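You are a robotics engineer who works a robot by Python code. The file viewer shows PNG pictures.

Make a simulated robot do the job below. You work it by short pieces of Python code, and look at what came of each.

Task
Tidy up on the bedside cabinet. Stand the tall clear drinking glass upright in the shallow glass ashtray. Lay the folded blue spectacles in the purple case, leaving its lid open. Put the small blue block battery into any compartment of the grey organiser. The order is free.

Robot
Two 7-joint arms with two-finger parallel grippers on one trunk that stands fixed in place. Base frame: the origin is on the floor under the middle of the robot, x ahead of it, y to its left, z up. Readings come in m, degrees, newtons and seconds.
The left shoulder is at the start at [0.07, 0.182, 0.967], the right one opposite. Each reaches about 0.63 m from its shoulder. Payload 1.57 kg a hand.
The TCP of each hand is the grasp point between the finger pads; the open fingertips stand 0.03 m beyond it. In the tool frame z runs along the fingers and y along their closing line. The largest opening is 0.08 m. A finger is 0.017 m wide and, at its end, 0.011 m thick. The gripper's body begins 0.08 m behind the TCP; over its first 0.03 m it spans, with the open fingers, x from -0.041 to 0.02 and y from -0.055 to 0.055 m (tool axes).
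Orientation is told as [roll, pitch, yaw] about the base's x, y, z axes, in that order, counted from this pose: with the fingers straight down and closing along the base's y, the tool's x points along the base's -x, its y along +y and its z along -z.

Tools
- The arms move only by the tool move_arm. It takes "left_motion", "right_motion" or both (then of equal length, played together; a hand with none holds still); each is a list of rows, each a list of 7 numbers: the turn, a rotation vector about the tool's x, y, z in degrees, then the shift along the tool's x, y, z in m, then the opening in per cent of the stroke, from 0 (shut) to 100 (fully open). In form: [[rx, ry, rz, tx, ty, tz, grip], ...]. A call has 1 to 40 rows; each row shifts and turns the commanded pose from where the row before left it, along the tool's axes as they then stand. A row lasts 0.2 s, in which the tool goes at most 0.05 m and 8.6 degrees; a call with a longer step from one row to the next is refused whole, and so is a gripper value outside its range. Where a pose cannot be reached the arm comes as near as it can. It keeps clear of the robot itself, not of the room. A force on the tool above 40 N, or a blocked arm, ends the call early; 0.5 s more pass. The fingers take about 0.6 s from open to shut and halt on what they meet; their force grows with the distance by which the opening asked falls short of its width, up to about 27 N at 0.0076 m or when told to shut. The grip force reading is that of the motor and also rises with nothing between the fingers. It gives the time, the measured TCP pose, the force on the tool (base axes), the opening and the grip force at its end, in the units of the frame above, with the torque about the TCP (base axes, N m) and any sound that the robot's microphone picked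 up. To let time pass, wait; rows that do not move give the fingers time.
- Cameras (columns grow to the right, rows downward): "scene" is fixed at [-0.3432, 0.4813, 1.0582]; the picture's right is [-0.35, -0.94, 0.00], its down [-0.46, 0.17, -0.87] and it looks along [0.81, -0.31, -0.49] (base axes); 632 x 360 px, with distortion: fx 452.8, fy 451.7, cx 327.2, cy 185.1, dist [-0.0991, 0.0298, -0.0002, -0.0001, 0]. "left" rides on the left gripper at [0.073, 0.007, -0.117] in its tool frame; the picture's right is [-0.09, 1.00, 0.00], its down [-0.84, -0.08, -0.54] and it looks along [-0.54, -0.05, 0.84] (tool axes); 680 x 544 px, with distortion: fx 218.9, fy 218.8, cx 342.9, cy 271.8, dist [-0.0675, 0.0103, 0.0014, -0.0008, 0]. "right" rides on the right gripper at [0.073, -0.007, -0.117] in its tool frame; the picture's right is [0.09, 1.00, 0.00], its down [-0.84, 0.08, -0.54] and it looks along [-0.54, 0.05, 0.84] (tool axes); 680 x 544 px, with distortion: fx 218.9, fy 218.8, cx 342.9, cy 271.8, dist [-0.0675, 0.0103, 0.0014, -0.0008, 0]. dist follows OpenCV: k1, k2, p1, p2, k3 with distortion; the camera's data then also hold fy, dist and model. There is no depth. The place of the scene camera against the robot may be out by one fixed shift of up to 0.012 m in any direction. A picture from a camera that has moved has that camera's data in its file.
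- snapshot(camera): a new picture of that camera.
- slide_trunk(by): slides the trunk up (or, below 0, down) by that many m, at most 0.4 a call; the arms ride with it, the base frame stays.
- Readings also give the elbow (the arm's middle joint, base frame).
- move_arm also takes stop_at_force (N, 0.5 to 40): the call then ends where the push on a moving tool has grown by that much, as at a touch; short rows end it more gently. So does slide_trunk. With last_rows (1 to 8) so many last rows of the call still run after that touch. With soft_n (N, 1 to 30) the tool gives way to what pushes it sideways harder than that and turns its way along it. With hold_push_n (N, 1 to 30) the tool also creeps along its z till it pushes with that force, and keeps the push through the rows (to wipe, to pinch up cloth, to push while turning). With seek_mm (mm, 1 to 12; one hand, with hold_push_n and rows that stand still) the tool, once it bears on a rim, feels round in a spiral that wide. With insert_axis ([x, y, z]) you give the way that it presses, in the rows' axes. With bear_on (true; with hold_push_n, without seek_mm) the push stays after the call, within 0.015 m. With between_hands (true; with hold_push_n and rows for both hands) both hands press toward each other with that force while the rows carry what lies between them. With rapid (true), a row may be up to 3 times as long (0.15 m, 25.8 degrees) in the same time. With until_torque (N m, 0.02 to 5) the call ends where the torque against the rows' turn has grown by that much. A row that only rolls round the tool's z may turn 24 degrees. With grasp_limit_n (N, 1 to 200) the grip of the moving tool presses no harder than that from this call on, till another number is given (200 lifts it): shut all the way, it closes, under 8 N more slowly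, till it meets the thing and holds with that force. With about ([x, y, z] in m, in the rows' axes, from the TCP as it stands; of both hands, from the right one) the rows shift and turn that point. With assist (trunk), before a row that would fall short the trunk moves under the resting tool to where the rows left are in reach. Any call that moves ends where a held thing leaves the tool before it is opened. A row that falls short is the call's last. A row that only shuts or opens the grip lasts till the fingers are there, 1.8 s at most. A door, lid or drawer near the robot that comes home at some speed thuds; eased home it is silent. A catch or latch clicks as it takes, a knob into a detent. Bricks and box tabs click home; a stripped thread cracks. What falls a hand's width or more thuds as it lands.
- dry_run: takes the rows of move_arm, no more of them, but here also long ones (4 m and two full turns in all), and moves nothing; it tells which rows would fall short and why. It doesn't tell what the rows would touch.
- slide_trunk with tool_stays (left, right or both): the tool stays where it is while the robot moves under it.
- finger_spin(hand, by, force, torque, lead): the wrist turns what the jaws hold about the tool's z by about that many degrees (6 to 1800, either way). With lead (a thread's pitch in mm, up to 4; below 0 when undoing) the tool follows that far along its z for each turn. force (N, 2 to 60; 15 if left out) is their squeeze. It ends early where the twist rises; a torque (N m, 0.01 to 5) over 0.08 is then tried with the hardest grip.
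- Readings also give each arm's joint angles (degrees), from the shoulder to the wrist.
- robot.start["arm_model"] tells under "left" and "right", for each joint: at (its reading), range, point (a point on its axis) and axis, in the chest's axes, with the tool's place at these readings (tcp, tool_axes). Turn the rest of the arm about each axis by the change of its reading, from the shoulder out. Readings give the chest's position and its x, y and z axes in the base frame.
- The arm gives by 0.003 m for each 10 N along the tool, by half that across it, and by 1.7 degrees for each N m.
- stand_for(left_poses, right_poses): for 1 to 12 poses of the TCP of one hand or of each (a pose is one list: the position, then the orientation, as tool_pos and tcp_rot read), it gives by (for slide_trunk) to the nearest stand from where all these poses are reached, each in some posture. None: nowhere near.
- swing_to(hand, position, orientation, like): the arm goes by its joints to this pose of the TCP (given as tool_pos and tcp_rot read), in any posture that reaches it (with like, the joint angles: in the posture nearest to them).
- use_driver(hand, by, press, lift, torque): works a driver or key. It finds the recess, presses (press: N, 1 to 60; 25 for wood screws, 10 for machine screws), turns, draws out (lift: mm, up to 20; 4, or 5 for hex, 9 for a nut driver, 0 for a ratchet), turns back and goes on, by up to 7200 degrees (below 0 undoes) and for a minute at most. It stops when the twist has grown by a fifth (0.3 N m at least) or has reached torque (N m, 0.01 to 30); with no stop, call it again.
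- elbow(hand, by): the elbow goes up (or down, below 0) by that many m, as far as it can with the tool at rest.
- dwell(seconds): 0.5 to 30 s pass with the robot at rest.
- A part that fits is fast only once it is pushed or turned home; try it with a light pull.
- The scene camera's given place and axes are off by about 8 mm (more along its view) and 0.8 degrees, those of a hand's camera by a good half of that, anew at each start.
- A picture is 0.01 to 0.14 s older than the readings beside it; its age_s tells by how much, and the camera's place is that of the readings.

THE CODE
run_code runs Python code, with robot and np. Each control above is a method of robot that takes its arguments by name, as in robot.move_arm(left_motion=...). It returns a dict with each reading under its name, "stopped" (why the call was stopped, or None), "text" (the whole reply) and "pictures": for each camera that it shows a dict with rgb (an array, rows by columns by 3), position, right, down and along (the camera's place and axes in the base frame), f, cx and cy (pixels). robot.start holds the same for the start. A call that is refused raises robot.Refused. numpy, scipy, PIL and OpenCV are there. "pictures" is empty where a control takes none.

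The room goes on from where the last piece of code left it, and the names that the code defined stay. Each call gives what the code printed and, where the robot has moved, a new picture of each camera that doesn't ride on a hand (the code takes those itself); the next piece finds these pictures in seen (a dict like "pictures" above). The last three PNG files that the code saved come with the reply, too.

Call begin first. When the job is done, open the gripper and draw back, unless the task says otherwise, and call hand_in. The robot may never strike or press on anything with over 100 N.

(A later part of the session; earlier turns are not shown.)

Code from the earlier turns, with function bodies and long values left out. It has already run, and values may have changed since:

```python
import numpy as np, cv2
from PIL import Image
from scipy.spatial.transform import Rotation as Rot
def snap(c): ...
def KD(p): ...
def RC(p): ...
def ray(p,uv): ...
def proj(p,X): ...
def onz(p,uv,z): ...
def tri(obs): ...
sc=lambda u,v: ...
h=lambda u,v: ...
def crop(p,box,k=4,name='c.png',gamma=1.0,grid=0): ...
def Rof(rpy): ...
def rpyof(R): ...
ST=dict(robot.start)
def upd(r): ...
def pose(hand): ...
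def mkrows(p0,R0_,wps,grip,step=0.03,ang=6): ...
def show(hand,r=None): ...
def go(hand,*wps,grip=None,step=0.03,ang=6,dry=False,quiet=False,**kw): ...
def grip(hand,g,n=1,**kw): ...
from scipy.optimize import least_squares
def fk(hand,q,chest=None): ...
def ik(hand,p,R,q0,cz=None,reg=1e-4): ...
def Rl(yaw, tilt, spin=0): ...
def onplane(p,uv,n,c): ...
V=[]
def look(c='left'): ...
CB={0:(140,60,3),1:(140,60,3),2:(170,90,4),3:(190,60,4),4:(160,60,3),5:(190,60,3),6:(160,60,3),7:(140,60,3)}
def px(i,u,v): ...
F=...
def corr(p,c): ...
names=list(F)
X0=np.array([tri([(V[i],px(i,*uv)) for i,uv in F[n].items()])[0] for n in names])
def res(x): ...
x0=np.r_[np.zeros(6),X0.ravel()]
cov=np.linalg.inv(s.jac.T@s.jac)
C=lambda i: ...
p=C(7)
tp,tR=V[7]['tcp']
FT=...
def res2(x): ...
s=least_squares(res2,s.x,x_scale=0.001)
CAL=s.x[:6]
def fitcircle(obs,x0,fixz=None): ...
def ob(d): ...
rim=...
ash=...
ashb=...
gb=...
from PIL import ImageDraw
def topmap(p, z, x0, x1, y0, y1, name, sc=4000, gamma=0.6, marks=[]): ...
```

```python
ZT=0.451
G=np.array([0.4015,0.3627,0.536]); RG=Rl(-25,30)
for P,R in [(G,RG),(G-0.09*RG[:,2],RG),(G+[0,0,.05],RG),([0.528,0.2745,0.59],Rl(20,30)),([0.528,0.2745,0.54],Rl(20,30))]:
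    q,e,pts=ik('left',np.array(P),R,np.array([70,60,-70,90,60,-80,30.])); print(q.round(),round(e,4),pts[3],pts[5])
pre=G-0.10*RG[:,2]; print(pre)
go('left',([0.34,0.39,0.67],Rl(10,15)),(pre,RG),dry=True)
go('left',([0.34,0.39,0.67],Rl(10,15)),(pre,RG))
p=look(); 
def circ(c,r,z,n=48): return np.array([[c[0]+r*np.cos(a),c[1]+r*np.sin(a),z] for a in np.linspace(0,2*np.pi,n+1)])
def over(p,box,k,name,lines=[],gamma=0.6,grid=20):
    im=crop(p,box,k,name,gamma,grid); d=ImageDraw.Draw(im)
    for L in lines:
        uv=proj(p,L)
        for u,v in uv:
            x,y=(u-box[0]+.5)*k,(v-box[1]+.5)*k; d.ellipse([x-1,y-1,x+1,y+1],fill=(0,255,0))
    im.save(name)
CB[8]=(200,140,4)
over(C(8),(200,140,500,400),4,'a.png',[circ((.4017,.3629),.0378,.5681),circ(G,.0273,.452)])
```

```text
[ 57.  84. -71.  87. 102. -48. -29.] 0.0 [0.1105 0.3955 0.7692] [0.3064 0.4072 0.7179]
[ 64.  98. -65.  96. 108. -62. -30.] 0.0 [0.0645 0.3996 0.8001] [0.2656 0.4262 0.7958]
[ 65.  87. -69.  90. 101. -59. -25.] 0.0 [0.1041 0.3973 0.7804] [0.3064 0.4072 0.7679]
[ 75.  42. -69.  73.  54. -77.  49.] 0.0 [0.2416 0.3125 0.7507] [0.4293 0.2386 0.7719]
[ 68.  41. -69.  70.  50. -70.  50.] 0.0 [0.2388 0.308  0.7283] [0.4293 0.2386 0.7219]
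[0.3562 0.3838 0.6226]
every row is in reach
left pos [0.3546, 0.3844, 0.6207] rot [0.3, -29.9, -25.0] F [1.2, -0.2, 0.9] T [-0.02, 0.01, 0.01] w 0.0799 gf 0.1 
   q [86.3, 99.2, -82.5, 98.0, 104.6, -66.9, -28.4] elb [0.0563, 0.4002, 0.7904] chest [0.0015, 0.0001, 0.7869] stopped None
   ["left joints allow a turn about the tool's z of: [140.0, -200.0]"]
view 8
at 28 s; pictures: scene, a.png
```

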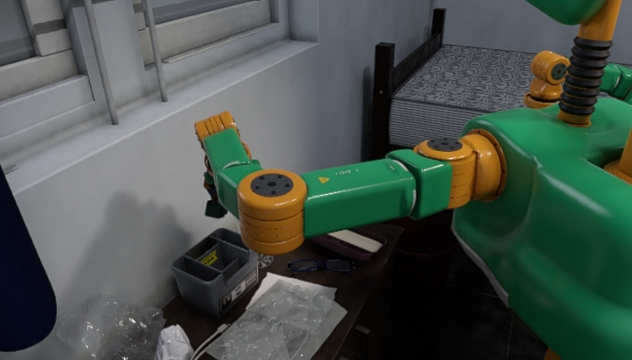

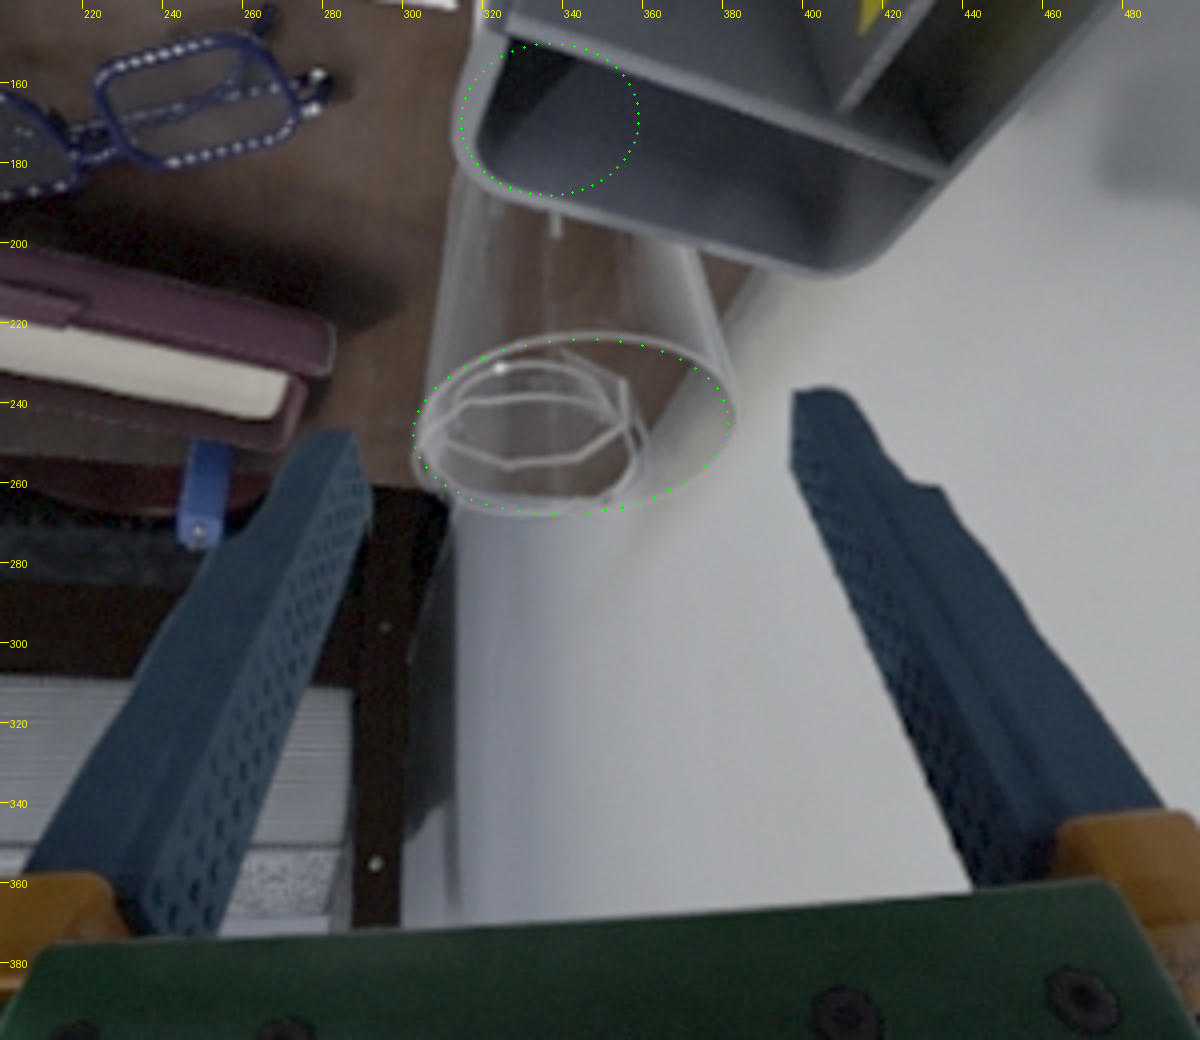

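```python
go('left',(G-0.066*RG[:,2],RG),step=0.01,stop_at_force=4)
p=look(); CB[9]=(230,170,5)
over(C(9),(230,170,470,370),5,'a.png',[circ((.4017,.3629),.0385,.5681)])
tp,tR=pose('left'); print(tR.T@(G-tp))
```

```text
left pos [0.3714, 0.3768, 0.5928] rot [0.1, -29.6, -25.0] F [0.6, 0.5, 0.2] T [0.02, -0.01, 0.0] w 0.0799 gf 0.0 
   q [82.7, 95.1, -86.3, 96.3, 103.5, -59.3, -27.8] elb [0.0721, 0.4035, 0.7871] chest [0.0016, 0.0001, 0.7869] stopped None
   ["left joints allow a turn about the tool's z of: [140.0, -200.0]"]
view 9
[-0.0008 -0.0002  0.0658]
at 30 s; pictures: scene, a.png
```

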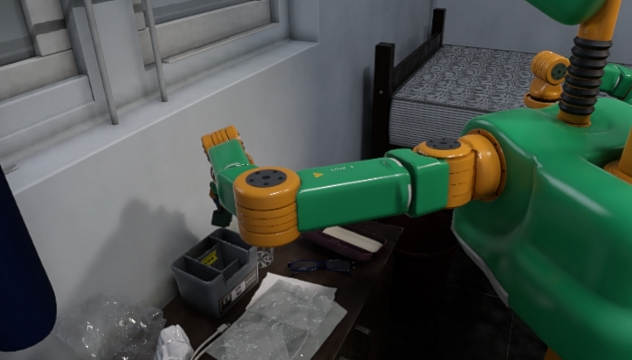

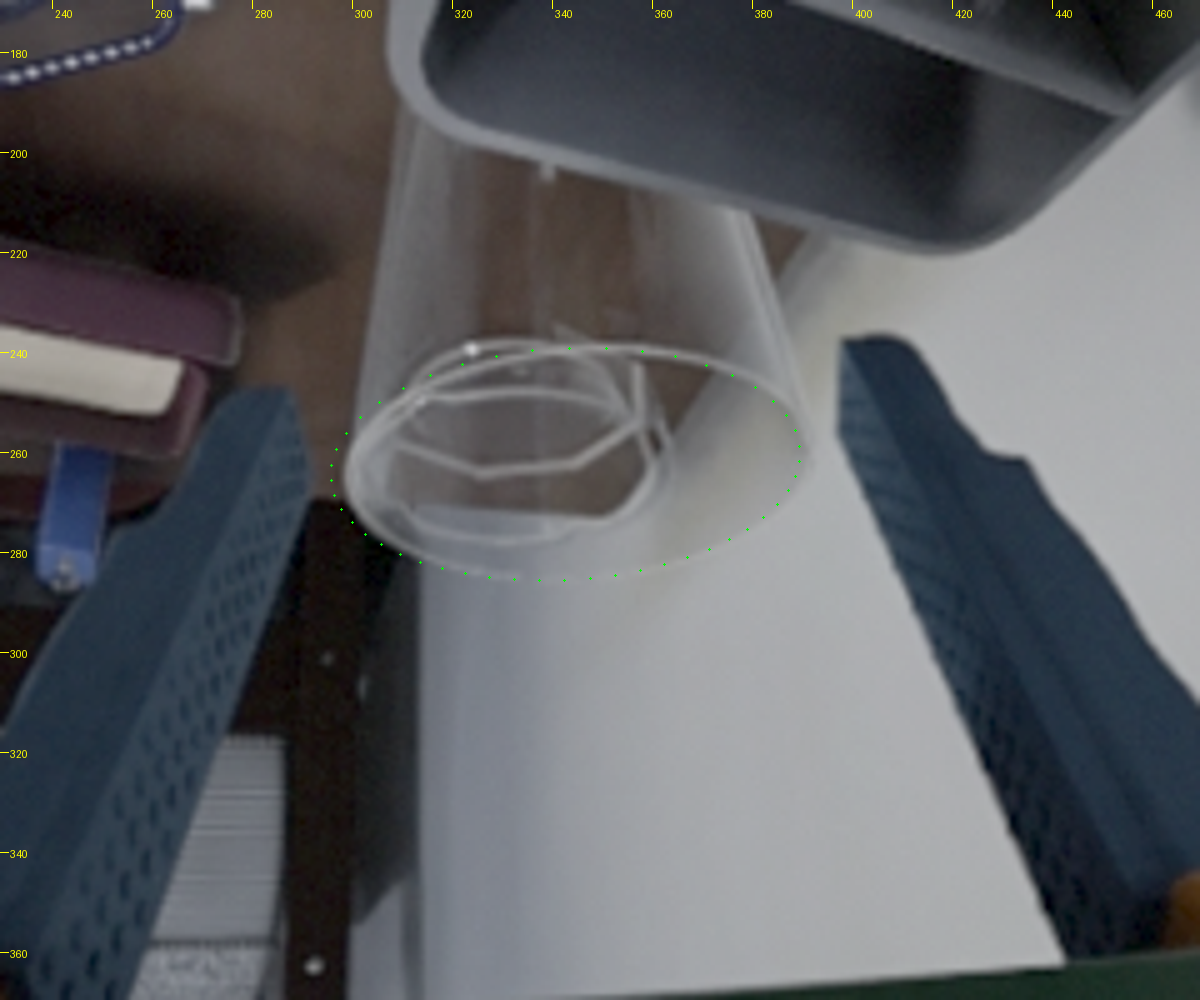

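```python
r=upd(robot.move_arm(left_motion=[[0,0,0,0,0.00005,0.008,100]]*8,stop_at_force=3)); show('left',r)
p=look(); 
crop(p,(200,130,500,400),4,'a.png',0.6,20)
```

```text
left pos [0.401, 0.3628, 0.5386] rot [0.1, -29.6, -25.0] F [-0.6, 0.1, -0.3] T [-0.04, -0.01, 0.01] w 0.0799 gf 0.2 
   q [75.6, 85.0, -91.3, 89.0, 102.7, -46.9, -27.8] elb [0.1104, 0.3953, 0.7793] chest [0.0017, 0.0001, 0.7869] stopped None
   ["left joints allow a turn about the tool's z of: [140.0, -200.0]"]
view 10
at 33 s; pictures: scene, a.png
```

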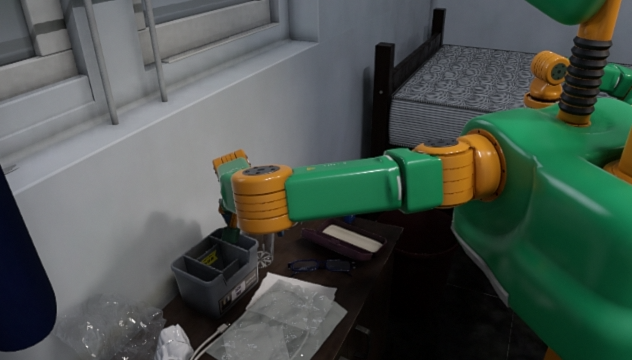

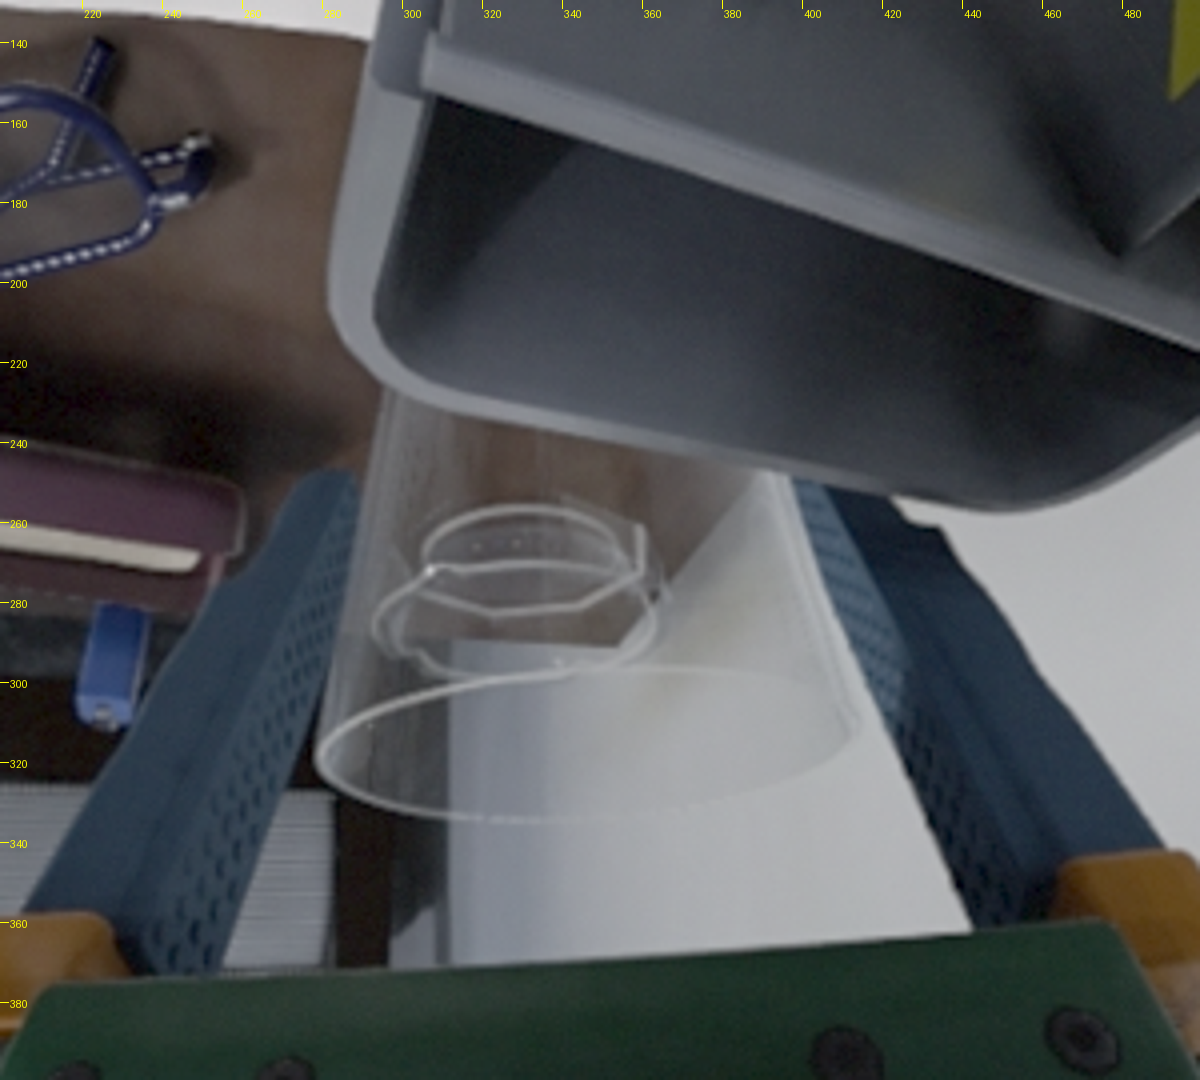

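```python
r=upd(robot.dwell(seconds=1)); F0=np.array(r['left_force']);print(F0,r['left_ft_torque'])
grip('left',0,grasp_limit_n=15)
r=upd(robot.dwell(seconds=0.6)); show('left',r)
gp,gR=pose('left'); p=look(); crop(p,(200,130,500,400),4,'a.png',0.6,20)
go('left',(gp+[0.002,-0.002,0.02],None),step=0.005)
r=upd(robot.dwell(seconds=1)); show('left',r)
p=look(); crop(p,(200,130,500,400),4,'b.png',0.6,20)
```

```text
[ 0.  -0.8  0.8] [-0.01, 0.0, -0.02]
left pos [0.4019, 0.3636, 0.5379] rot [0.1, -29.7, -25.0] F [1.1, 1.1, 2.0] T [0.05, -0.04, 0.03] w 0.0749 gf 13.8 
   q [75.6, 85.0, -91.2, 88.7, 103.1, -46.9, -28.1] elb [0.1104, 0.3953, 0.7793] chest [0.0018, -0.0001, 0.7869] stopped None
   ["left joints allow a turn about the tool's z of: [140.0, -200.0]"]
left pos [0.4019, 0.3636, 0.5378] rot [0.1, -29.6, -24.9] F [1.1, 1.2, 2.0] T [0.05, -0.02, -0.05] w 0.0749 gf 13.0 
   q [75.6, 84.8, -91.2, 88.6, 103.0, -47.1, -28.0] elb [0.1088, 0.4007, 0.7754] chest [0.0016, 0.0001, 0.7869] stopped None
view 11
left pos [0.4032, 0.3621, 0.5585] rot [0.0, -29.9, -24.9] F [0.0, 0.5, -2.3] T [0.0, -0.02, -0.02] w 0.0749 gf 13.5 
   q [78.0, 85.5, -88.7, 90.0, 101.8, -51.7, -25.8] elb [0.1107, 0.3967, 0.7798] chest [0.002, 0.0003, 0.7869] stopped None
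   ["left joints allow a turn about the tool's z of: [140.0, -190.0]"]
left pos [0.4031, 0.3621, 0.5585] rot [0.0, -29.9, -24.9] F [0.7, 0.0, -3.2] T [0.01, -0.01, 0.03] w 0.0749 gf 13.3 
   q [78.0, 85.5, -88.7, 90.0, 101.8, -51.7, -25.8] elb [0.1107, 0.3967, 0.7798] chest [0.002, 0.0004, 0.7869] stopped None
view 12
at 38 s; pictures: scene, a.png, b.png
```

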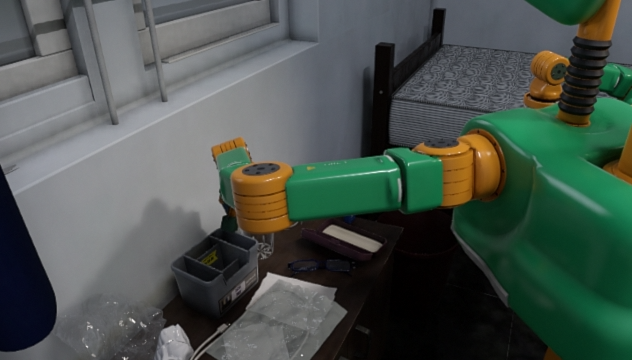

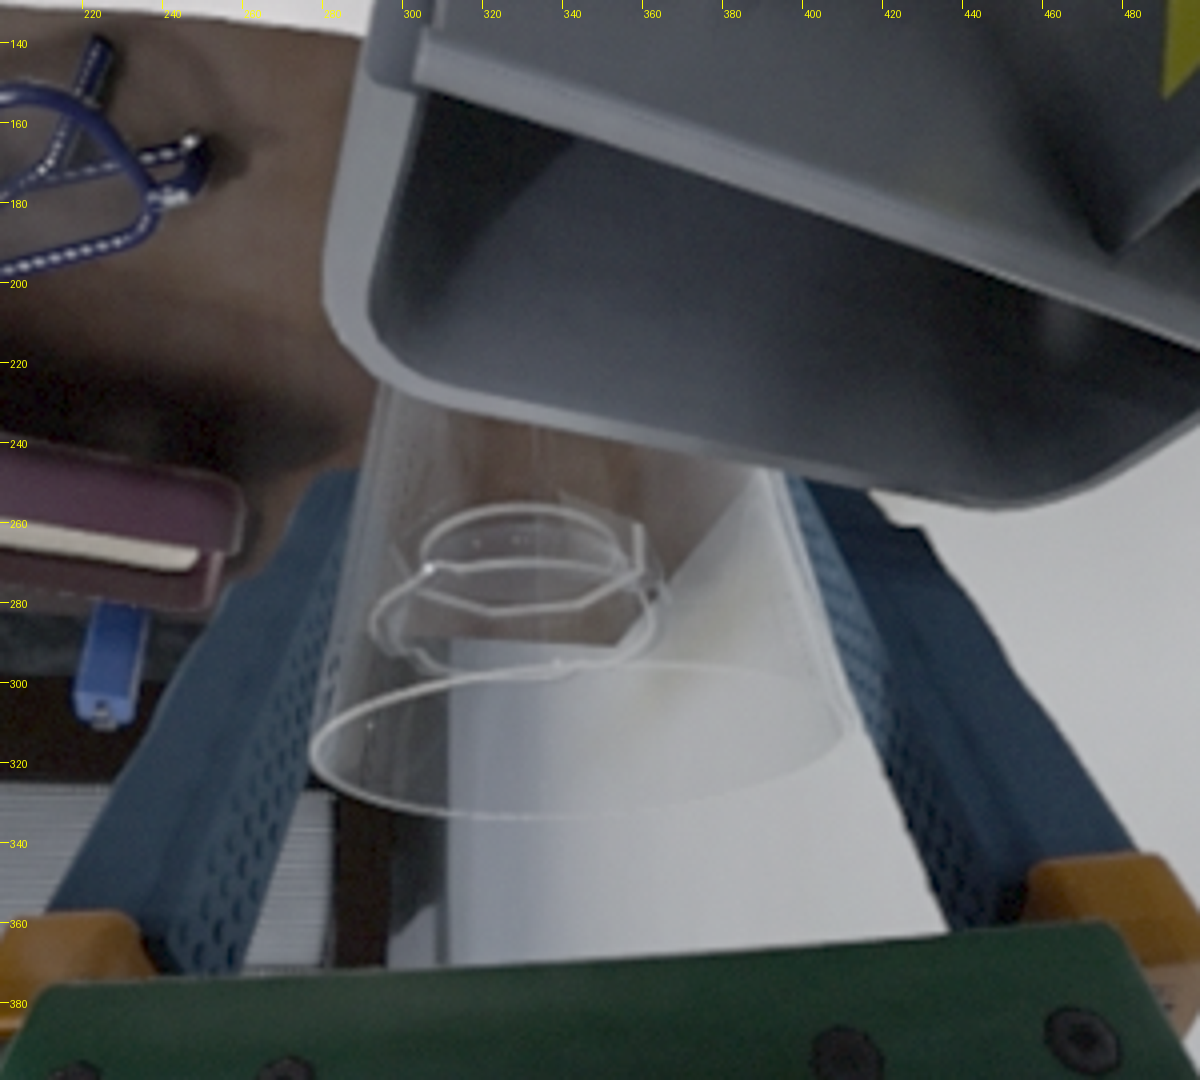

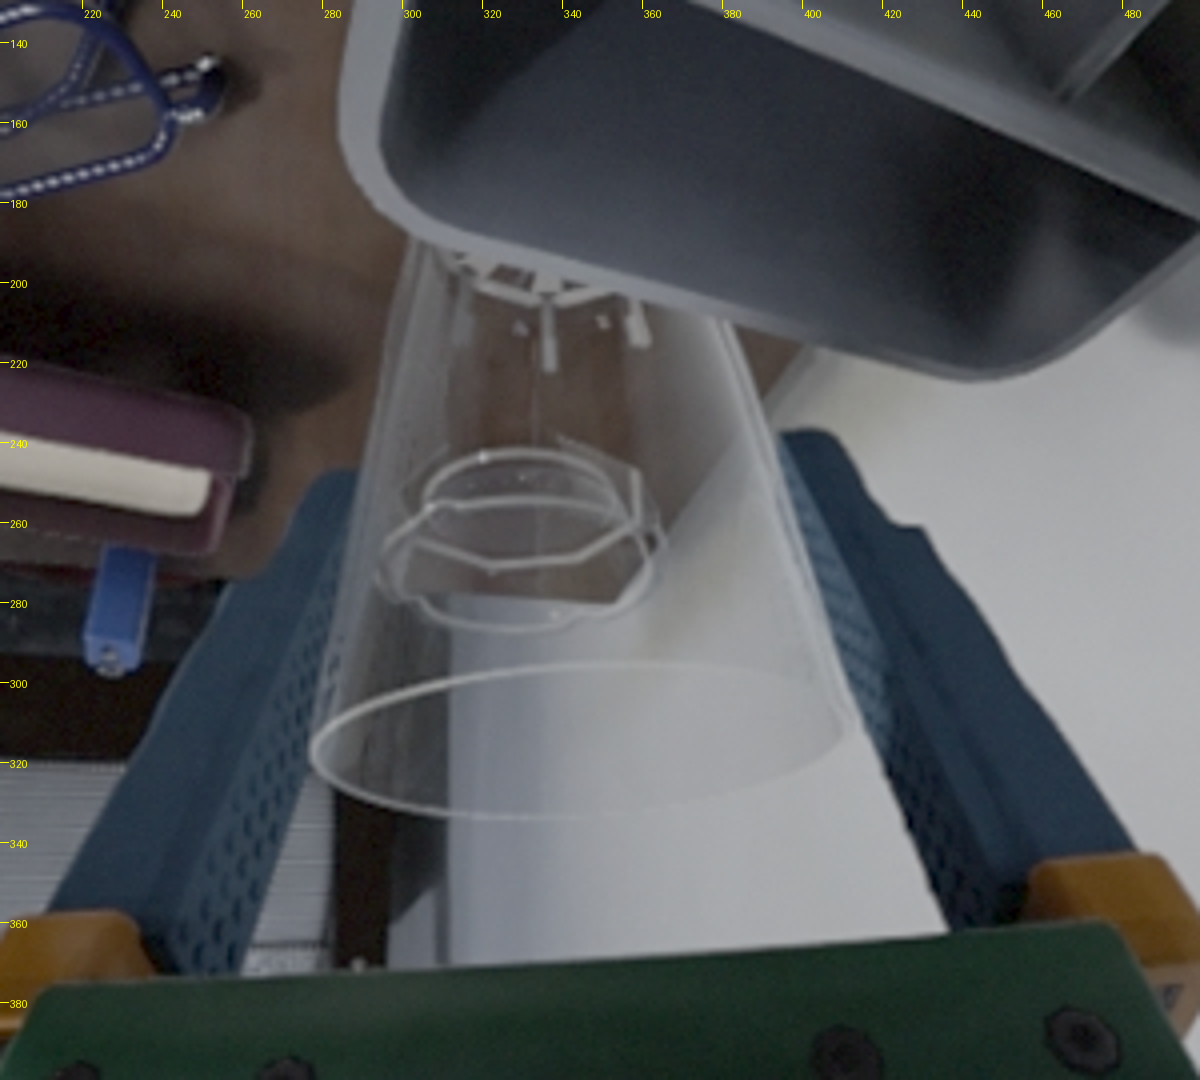

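```python
CB[10]=CB[11]=CB[12]=(200,130,4)
ash2=dict(ash); ash2[10]=[(378,625),(440,672),(520,678),(620,660),(659,620)]; ash2[12]=[(385,570),(440,622),(520,630),(620,603),(655,560)]
print('ash rim',fitcircle(ob(ash2),[.528,.275,.48,.044]))
ashb2=dict(ashb); ashb2[10]=[(425,550),(470,515),(540,507),(600,530)];ashb2[12]=[(428,495),(470,460),(540,452),(600,475)]
print('ash bottom',fitcircle(ob(ashb2),[.528,.275,.46,.033]))
RP=Rl(12,29.8)
go('left',([0.408,0.356,0.605],None),step=0.012,quiet=True)
go('left',([0.47,0.315,0.605],Rl(-5,29.8)),([0.528,0.2745,0.605],RP),step=0.012,ang=3)
p=look(); CB[13]=(220,100,4)
over(C(13),(220,100,480,360),4,'a.png',[circ((.528,.2745),.0335,.4546),circ((.528,.2745),.046,.48)])
```

```text
ash rim (array([0.5255, 0.2736, 0.4803, 0.0475]), np.float64(2.6626130621358435))
ash bottom (array([0.53  , 0.2749, 0.4503, 0.0342]), np.float64(1.5170927823833178))
left pos [0.5268, 0.2752, 0.6036] rot [-0.1, -30.0, 11.8] F [0.6, 0.2, -1.6] T [-0.02, 0.01, -0.03] w 0.0749 gf 13.5 
   q [86.0, 47.8, -84.7, 76.2, 66.6, -68.8, 43.5] elb [0.2319, 0.3266, 0.783] chest [0.0033, 0.0007, 0.7919] stopped None
   ["left joints allow a turn about the tool's z of: [220.0, -130.0]"]
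view 13
at 42 s; pictures: scene, a.png
```

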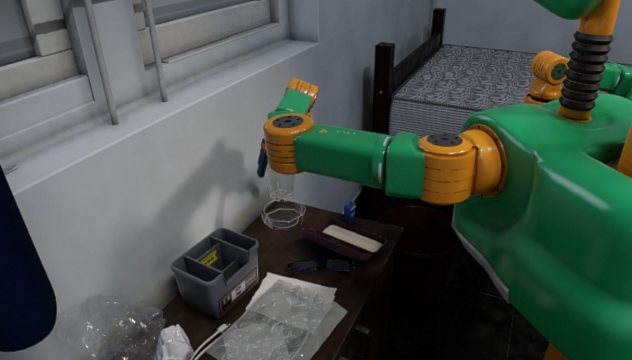

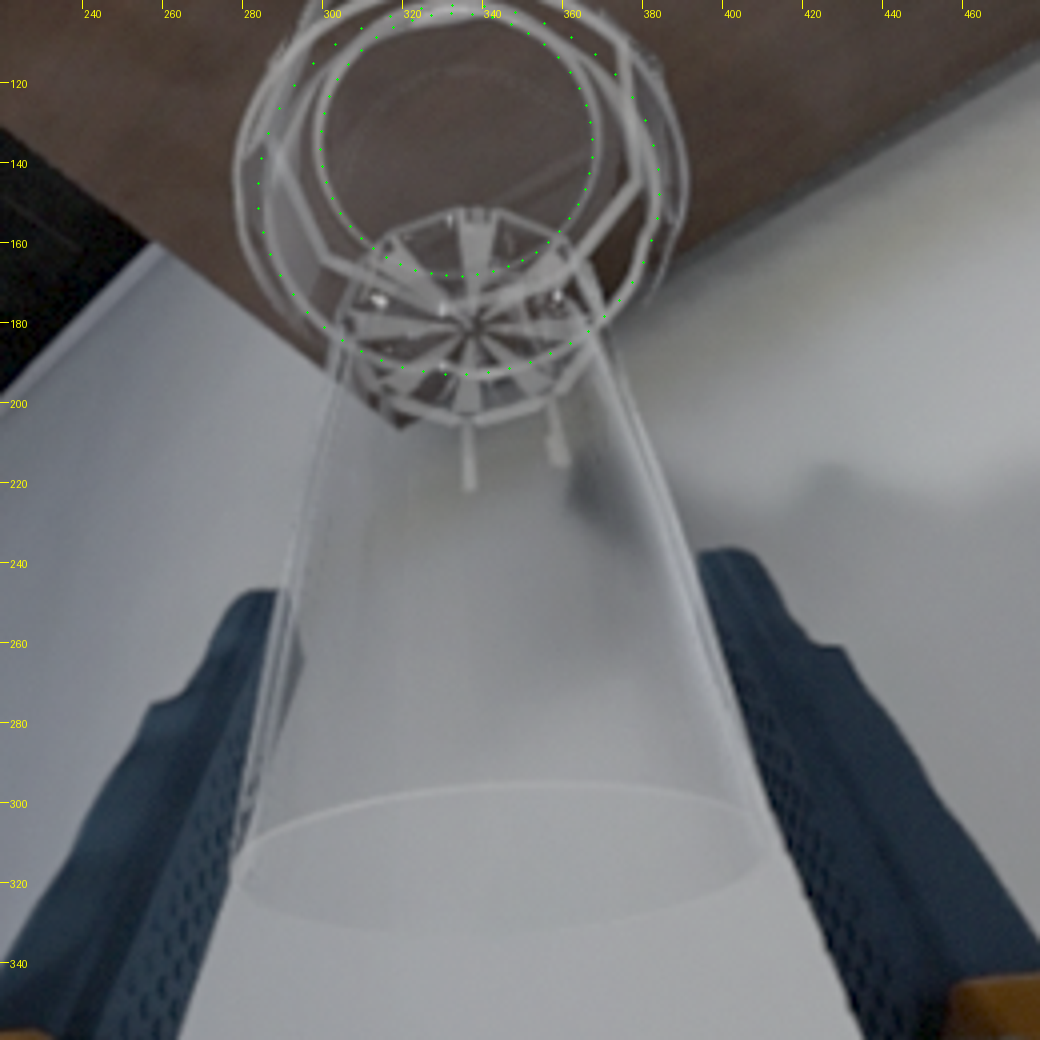

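```python
tp,tR=pose('left')
b=onz(C(13),px(13,474,326),tp[2]-(0.5378-0.4528)); print('base',b,b-tp)
off=(b-tp)[:2]
A=np.array([0.528,0.2745])
go('left',([*(A-off),0.565],RP),step=0.008,stop_at_force=4)
r=upd(robot.dwell(seconds=1)); show('left',r)
p=look(); CB[14]=(220,80,4)
over(C(14),(220,80,480,360),4,'a.png',[circ((.528,.2745),.0335,.4546),circ((.528,.2745),.046,.48)])
crop(snap('scene'),(230,120,350,250),8,'b.png',0.6,20)
```

```text
base [0.5253 0.2758 0.5186] [-0.0015  0.0006 -0.085 ]
left pos [0.5287, 0.2732, 0.5667] rot [-0.1, -29.7, 12.2] F [0.6, -0.3, -2.4] T [-0.01, 0.01, -0.04] w 0.0749 gf 12.8 
   q [80.6, 46.2, -85.6, 73.7, 63.6, -63.5, 45.3] elb [0.2357, 0.3235, 0.7641] chest [0.0034, 0.0006, 0.7919] stopped None
   ["left joints allow a turn about the tool's z of: [220.0, -130.0]"]
left pos [0.5287, 0.2732, 0.5668] rot [-0.1, -29.7, 12.2] F [-0.1, -0.1, -2.8] T [-0.02, 0.01, 0.0] w 0.0749 gf 13.3 
   q [80.7, 46.2, -85.6, 73.7, 63.6, -63.5, 45.3] elb [0.2357, 0.3235, 0.7641] chest [0.0034, 0.0006, 0.7919] stopped None
view 14
at 45 s; pictures: scene, a.png, b.png
```

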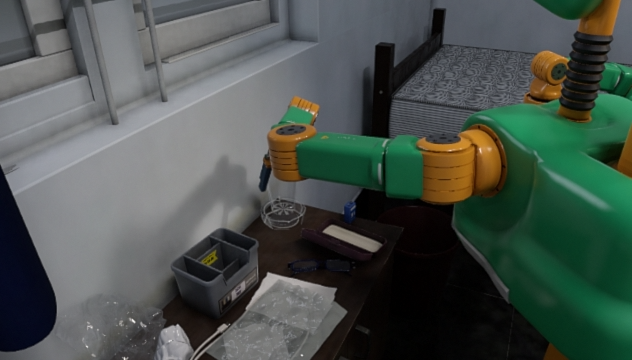

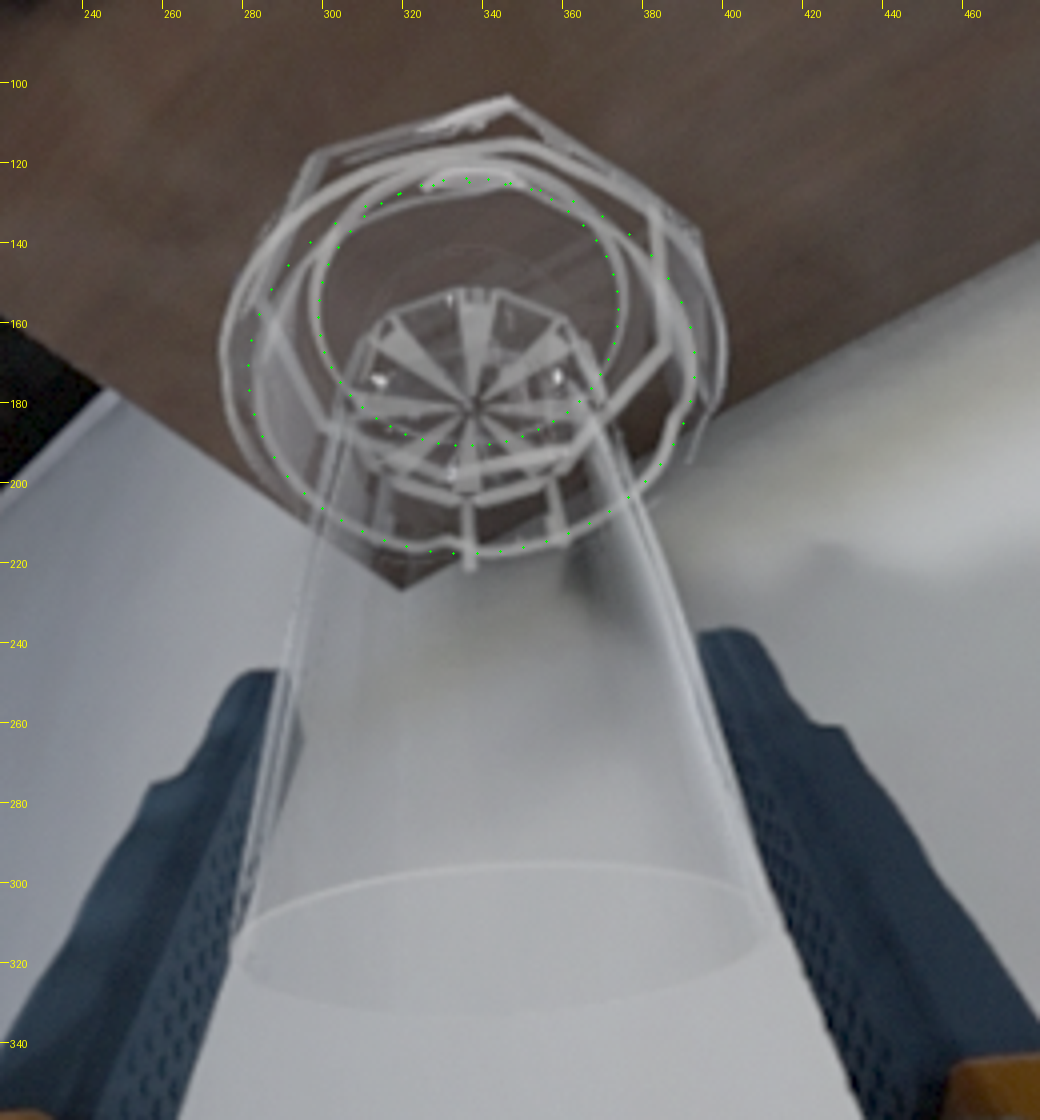

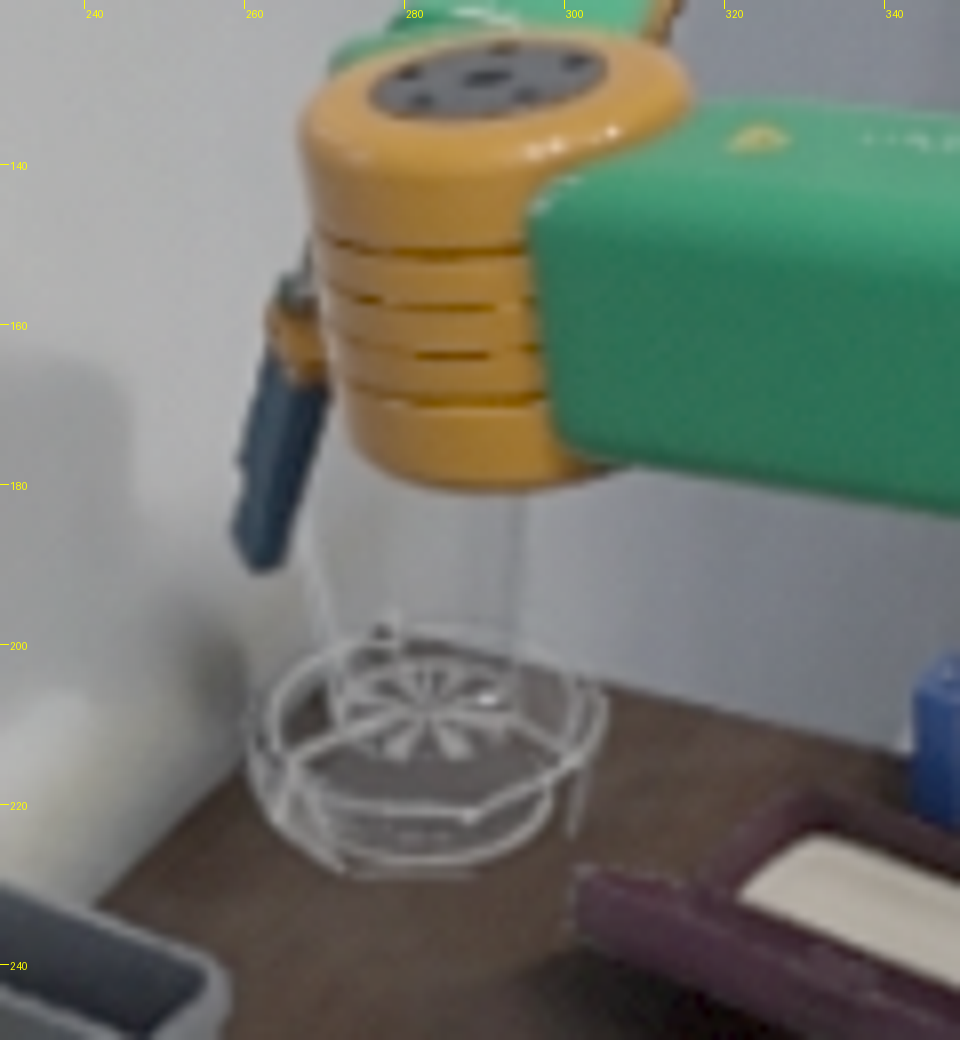

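```python
tp,tR=pose('left')
go('left',([tp[0]+0.0005,tp[1]+0.0005,0.536],None),step=0.002,stop_at_force=3)
r=upd(robot.dwell(seconds=1)); show('left',r)
p=look(); CB[15]=(220,80,4)
over(C(15),(220,80,480,360),4,'a.png',[circ((.528,.2745),.0335,.4546),circ((.528,.2745),.046,.48)])
crop(snap('scene'),(230,120,350,250),8,'b.png',0.6,20)
```

```text
left pos [0.5294, 0.2717, 0.5454] rot [-0.1, -29.7, 12.2] F [-0.5, -0.3, -1.9] T [0.0, -0.03, 0.02] w 0.0749 gf 13.0 
   q [77.5, 44.8, -85.8, 71.3, 62.0, -60.2, 45.7] elb [0.2361, 0.3192, 0.756] chest [0.0033, 0.0005, 0.7918] stopped stopped in row 14 (left hand): the force on the tool changed by as much as was asked; the commanded pose now lies on the row's line, as far along as the tool got
   ["left joints allow a turn about the tool's z of: [220.0, -200.0]", "stopped in row 14 (left hand): the force on the tool changed by as much as was asked; the commanded pose now lies on the row's line, as far along as the tool got"]
left pos [0.5294, 0.2717, 0.5454] rot [-0.1, -29.7, 12.2] F [-0.4, -0.7, -1.8] T [-0.02, 0.01, 0.01] w 0.0749 gf 13.6 
   q [77.5, 44.8, -85.8, 71.3, 62.0, -60.2, 45.7] elb [0.2361, 0.3192, 0.756] chest [0.0034, 0.0005, 0.7919] stopped None
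view 15
at 50 s; pictures: scene, a.png, b.png
```

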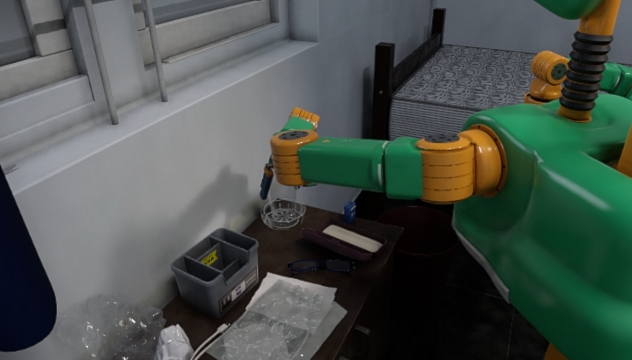

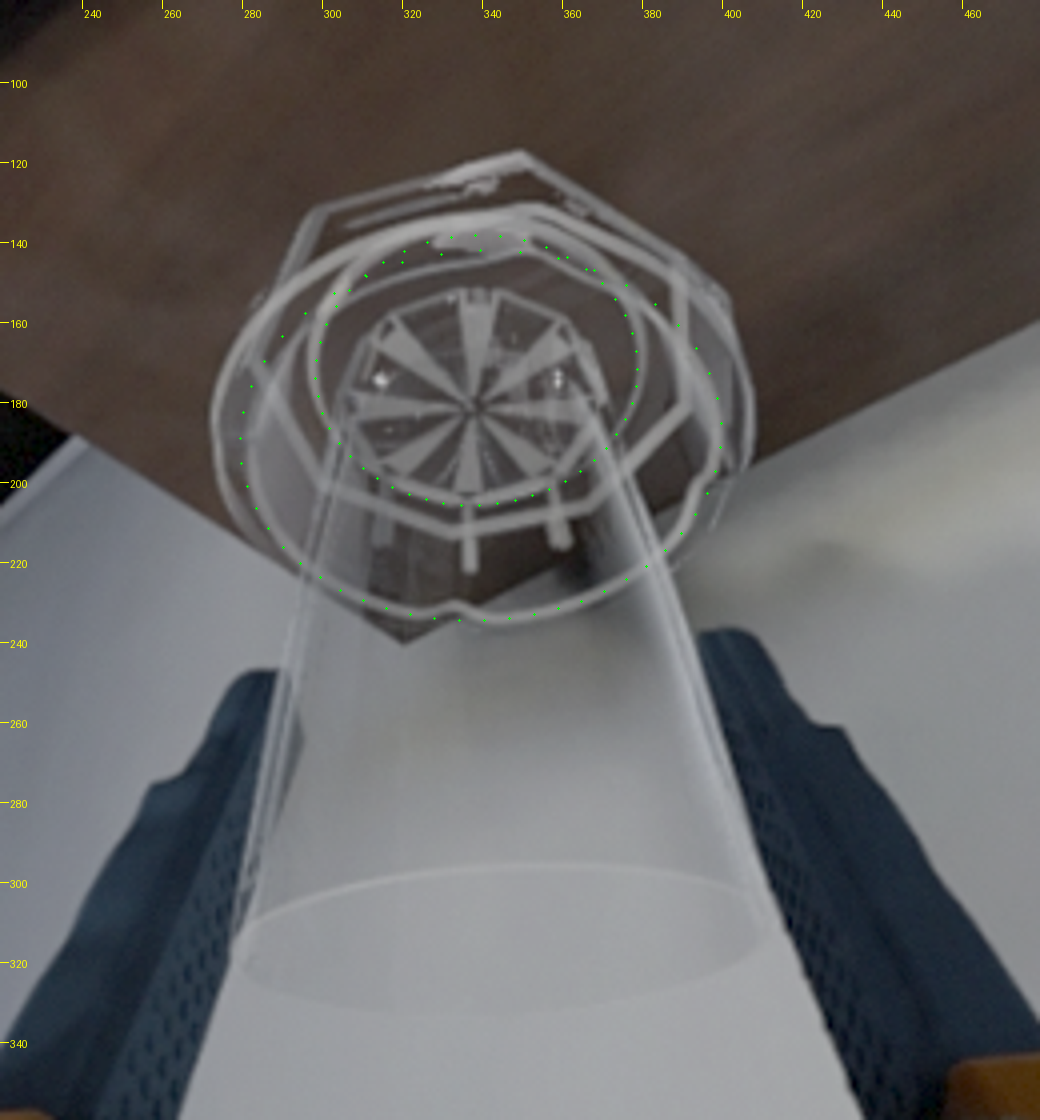

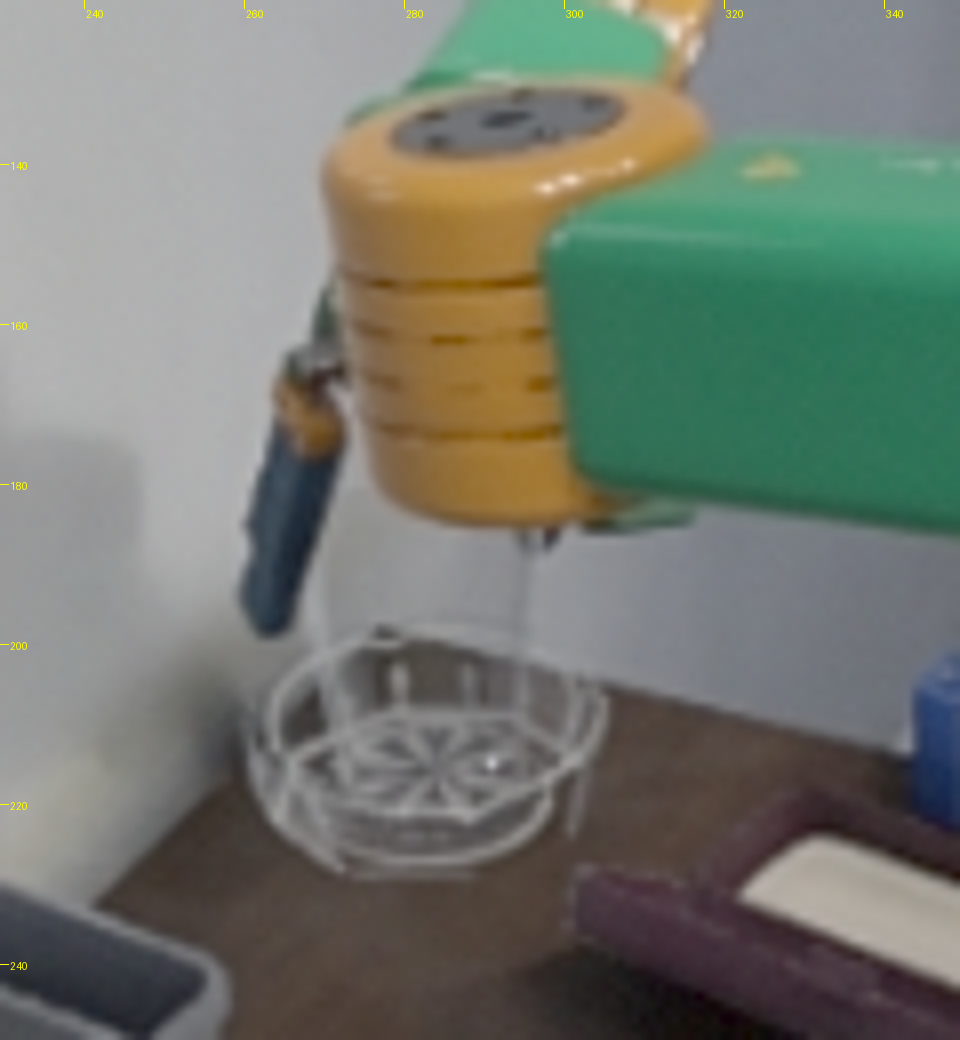

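```python
tp,tR=pose('left')
go('left',(tp+[0,0,-0.0008],None))
r=upd(robot.dwell(seconds=1)); show('left',r)
if ST['left_force'][2]>-1.0:
    grip('left',100,n=3)
    r=upd(robot.dwell(seconds=1)); show('left',r)
p=look(); 
over(C(len(V)-1),(220,80,480,360),4,'a.png',[circ((.528,.2745),.0335,.4546),circ((.528,.2745),.046,.48)])
```

```text
left pos [0.5294, 0.2718, 0.5454] rot [-0.1, -29.8, 12.2] F [0.5, -1.0, 0.4] T [-0.03, 0.04, 0.0] w 0.0749 gf 13.0 
   q [77.4, 44.8, -85.8, 71.1, 62.0, -60.0, 45.6] elb [0.2361, 0.3192, 0.756] chest [0.0029, 0.0002, 0.7919] stopped None
   ["left joints allow a turn about the tool's z of: [220.0, -200.0]"]
left pos [0.5293, 0.2719, 0.5454] rot [-0.2, -29.8, 12.3] F [0.3, -0.5, 1.3] T [-0.03, -0.01, 0.04] w 0.0749 gf 13.2 
   q [77.4, 44.8, -85.8, 71.1, 62.1, -60.0, 45.6] elb [0.2361, 0.3192, 0.756] chest [0.0023, -0.0002, 0.7921] stopped None
left pos [0.5285, 0.2727, 0.5429] rot [-0.2, -29.8, 12.3] F [0.0, -0.4, 0.2] T [0.0, 0.0, -0.02] w 0.0801 gf 0.0 
   q [77.2, 44.7, -85.8, 70.9, 62.0, -59.9, 45.5] elb [0.2387, 0.3182, 0.7568] chest [0.0023, 0.0001, 0.7921] stopped None
   ["left joints allow a turn about the tool's z of: [220.0, -200.0]"]
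left pos [0.5285, 0.2727, 0.5429] rot [-0.3, -29.8, 12.3] F [-0.3, -0.4, -0.4] T [0.02, 0.0, 0.04] w 0.0801 gf 0.1 
   q [77.2, 44.7, -85.8, 70.9, 62.1, -59.9, 45.5] elb [0.2387, 0.3182, 0.7568] chest [0.0023, 0.0001, 0.7921] stopped None
view 16
at 53 s; pictures: scene, a.png
```

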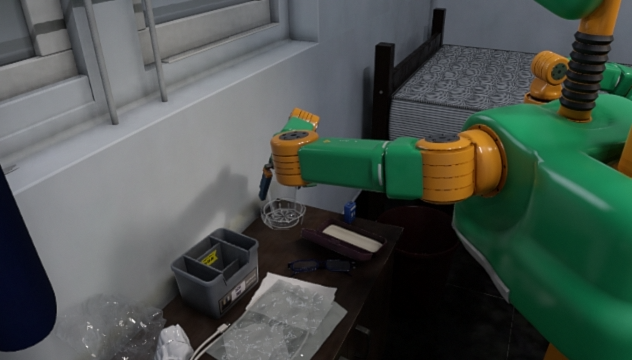

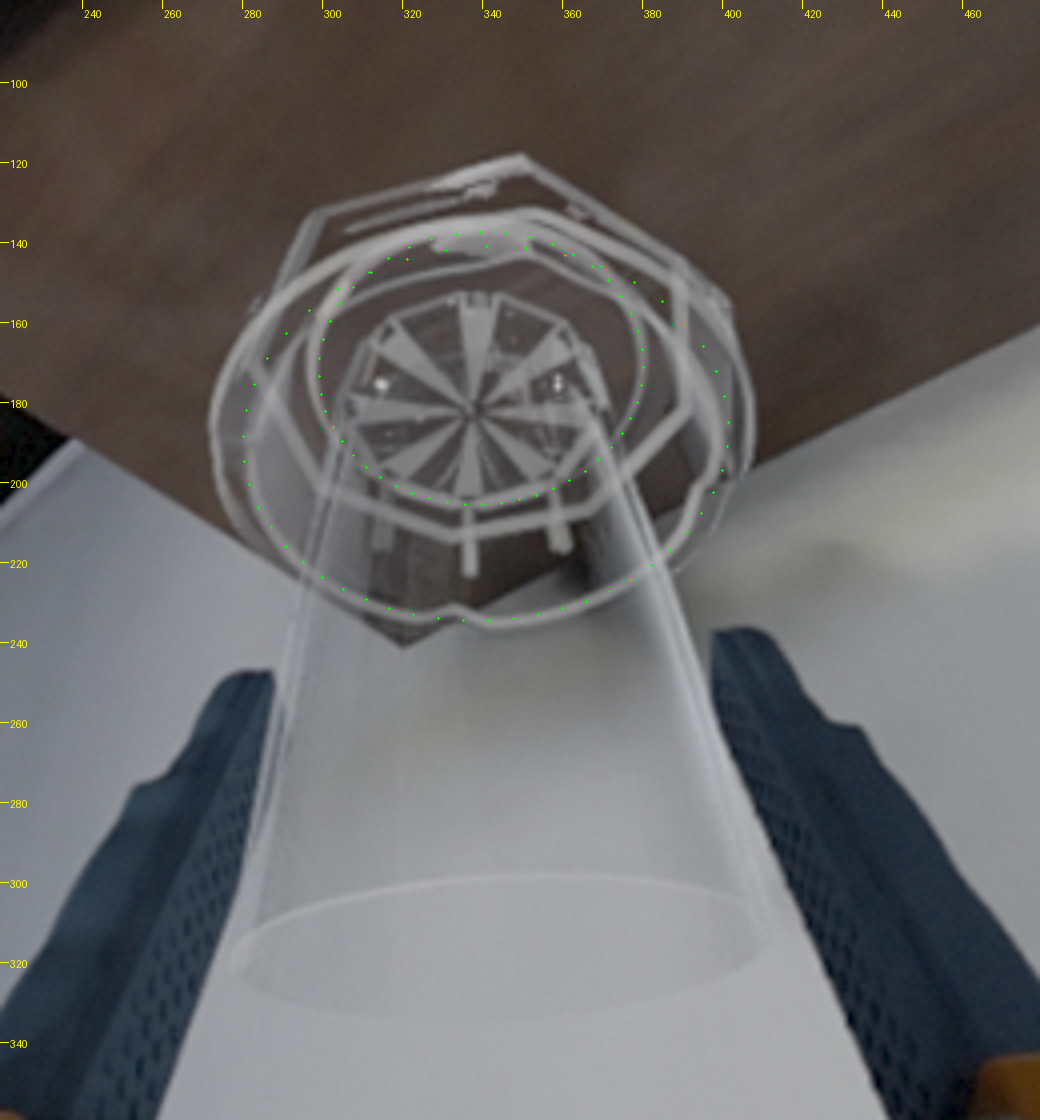

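```python
r=upd(robot.move_arm(left_motion=[[0,0,0,0,0,-0.008,100]]*12,stop_at_force=3)); show('left',r)
p=look(); 
over(C(len(V)-1),(220,60,480,340),4,'a.png',[circ((.528,.2735),.0385,.576)])
if not r['stopped']:
    go('left',([0.42,0.33,0.66],Rl(30,15)),([0.375,0.46,0.62],Rl(38,8)))
    p=look(); print(p['position']); crop(p,(220,20,480,260),5,'b.png',0.5,20); CB[len(V)-1]=(220,20,5)
```

```text
left pos [0.4833, 0.2645, 0.6285] rot [-0.3, -29.8, 12.3] F [0.4, 0.2, 0.1] T [-0.01, 0.0, 0.01] w 0.0801 gf 0.0 
   q [86.9, 56.5, -80.6, 95.9, 65.6, -78.1, 52.5] elb [0.2069, 0.3518, 0.7887] chest [0.0021, 0.0001, 0.7921] stopped None
   ["left joints allow a turn about the tool's z of: [230.0, -120.0]"]
view 17
left pos [0.3714, 0.4579, 0.6211] rot [0.0, -8.2, 37.8] F [0.1, 0.2, -0.6] T [0.01, -0.02, -0.02] w 0.0801 gf 0.0 
   q [87.7, 72.8, -75.2, 63.7, 79.9, -93.7, 27.6] elb [0.1562, 0.384, 0.797] chest [0.0024, 0.0007, 0.7919] stopped None
   ["left joints allow a turn about the tool's z of: [200.0, -140.0]"]
view 18
[0.2993 0.4091 0.7277]
at 60 s; pictures: scene, a.png, b.png
```

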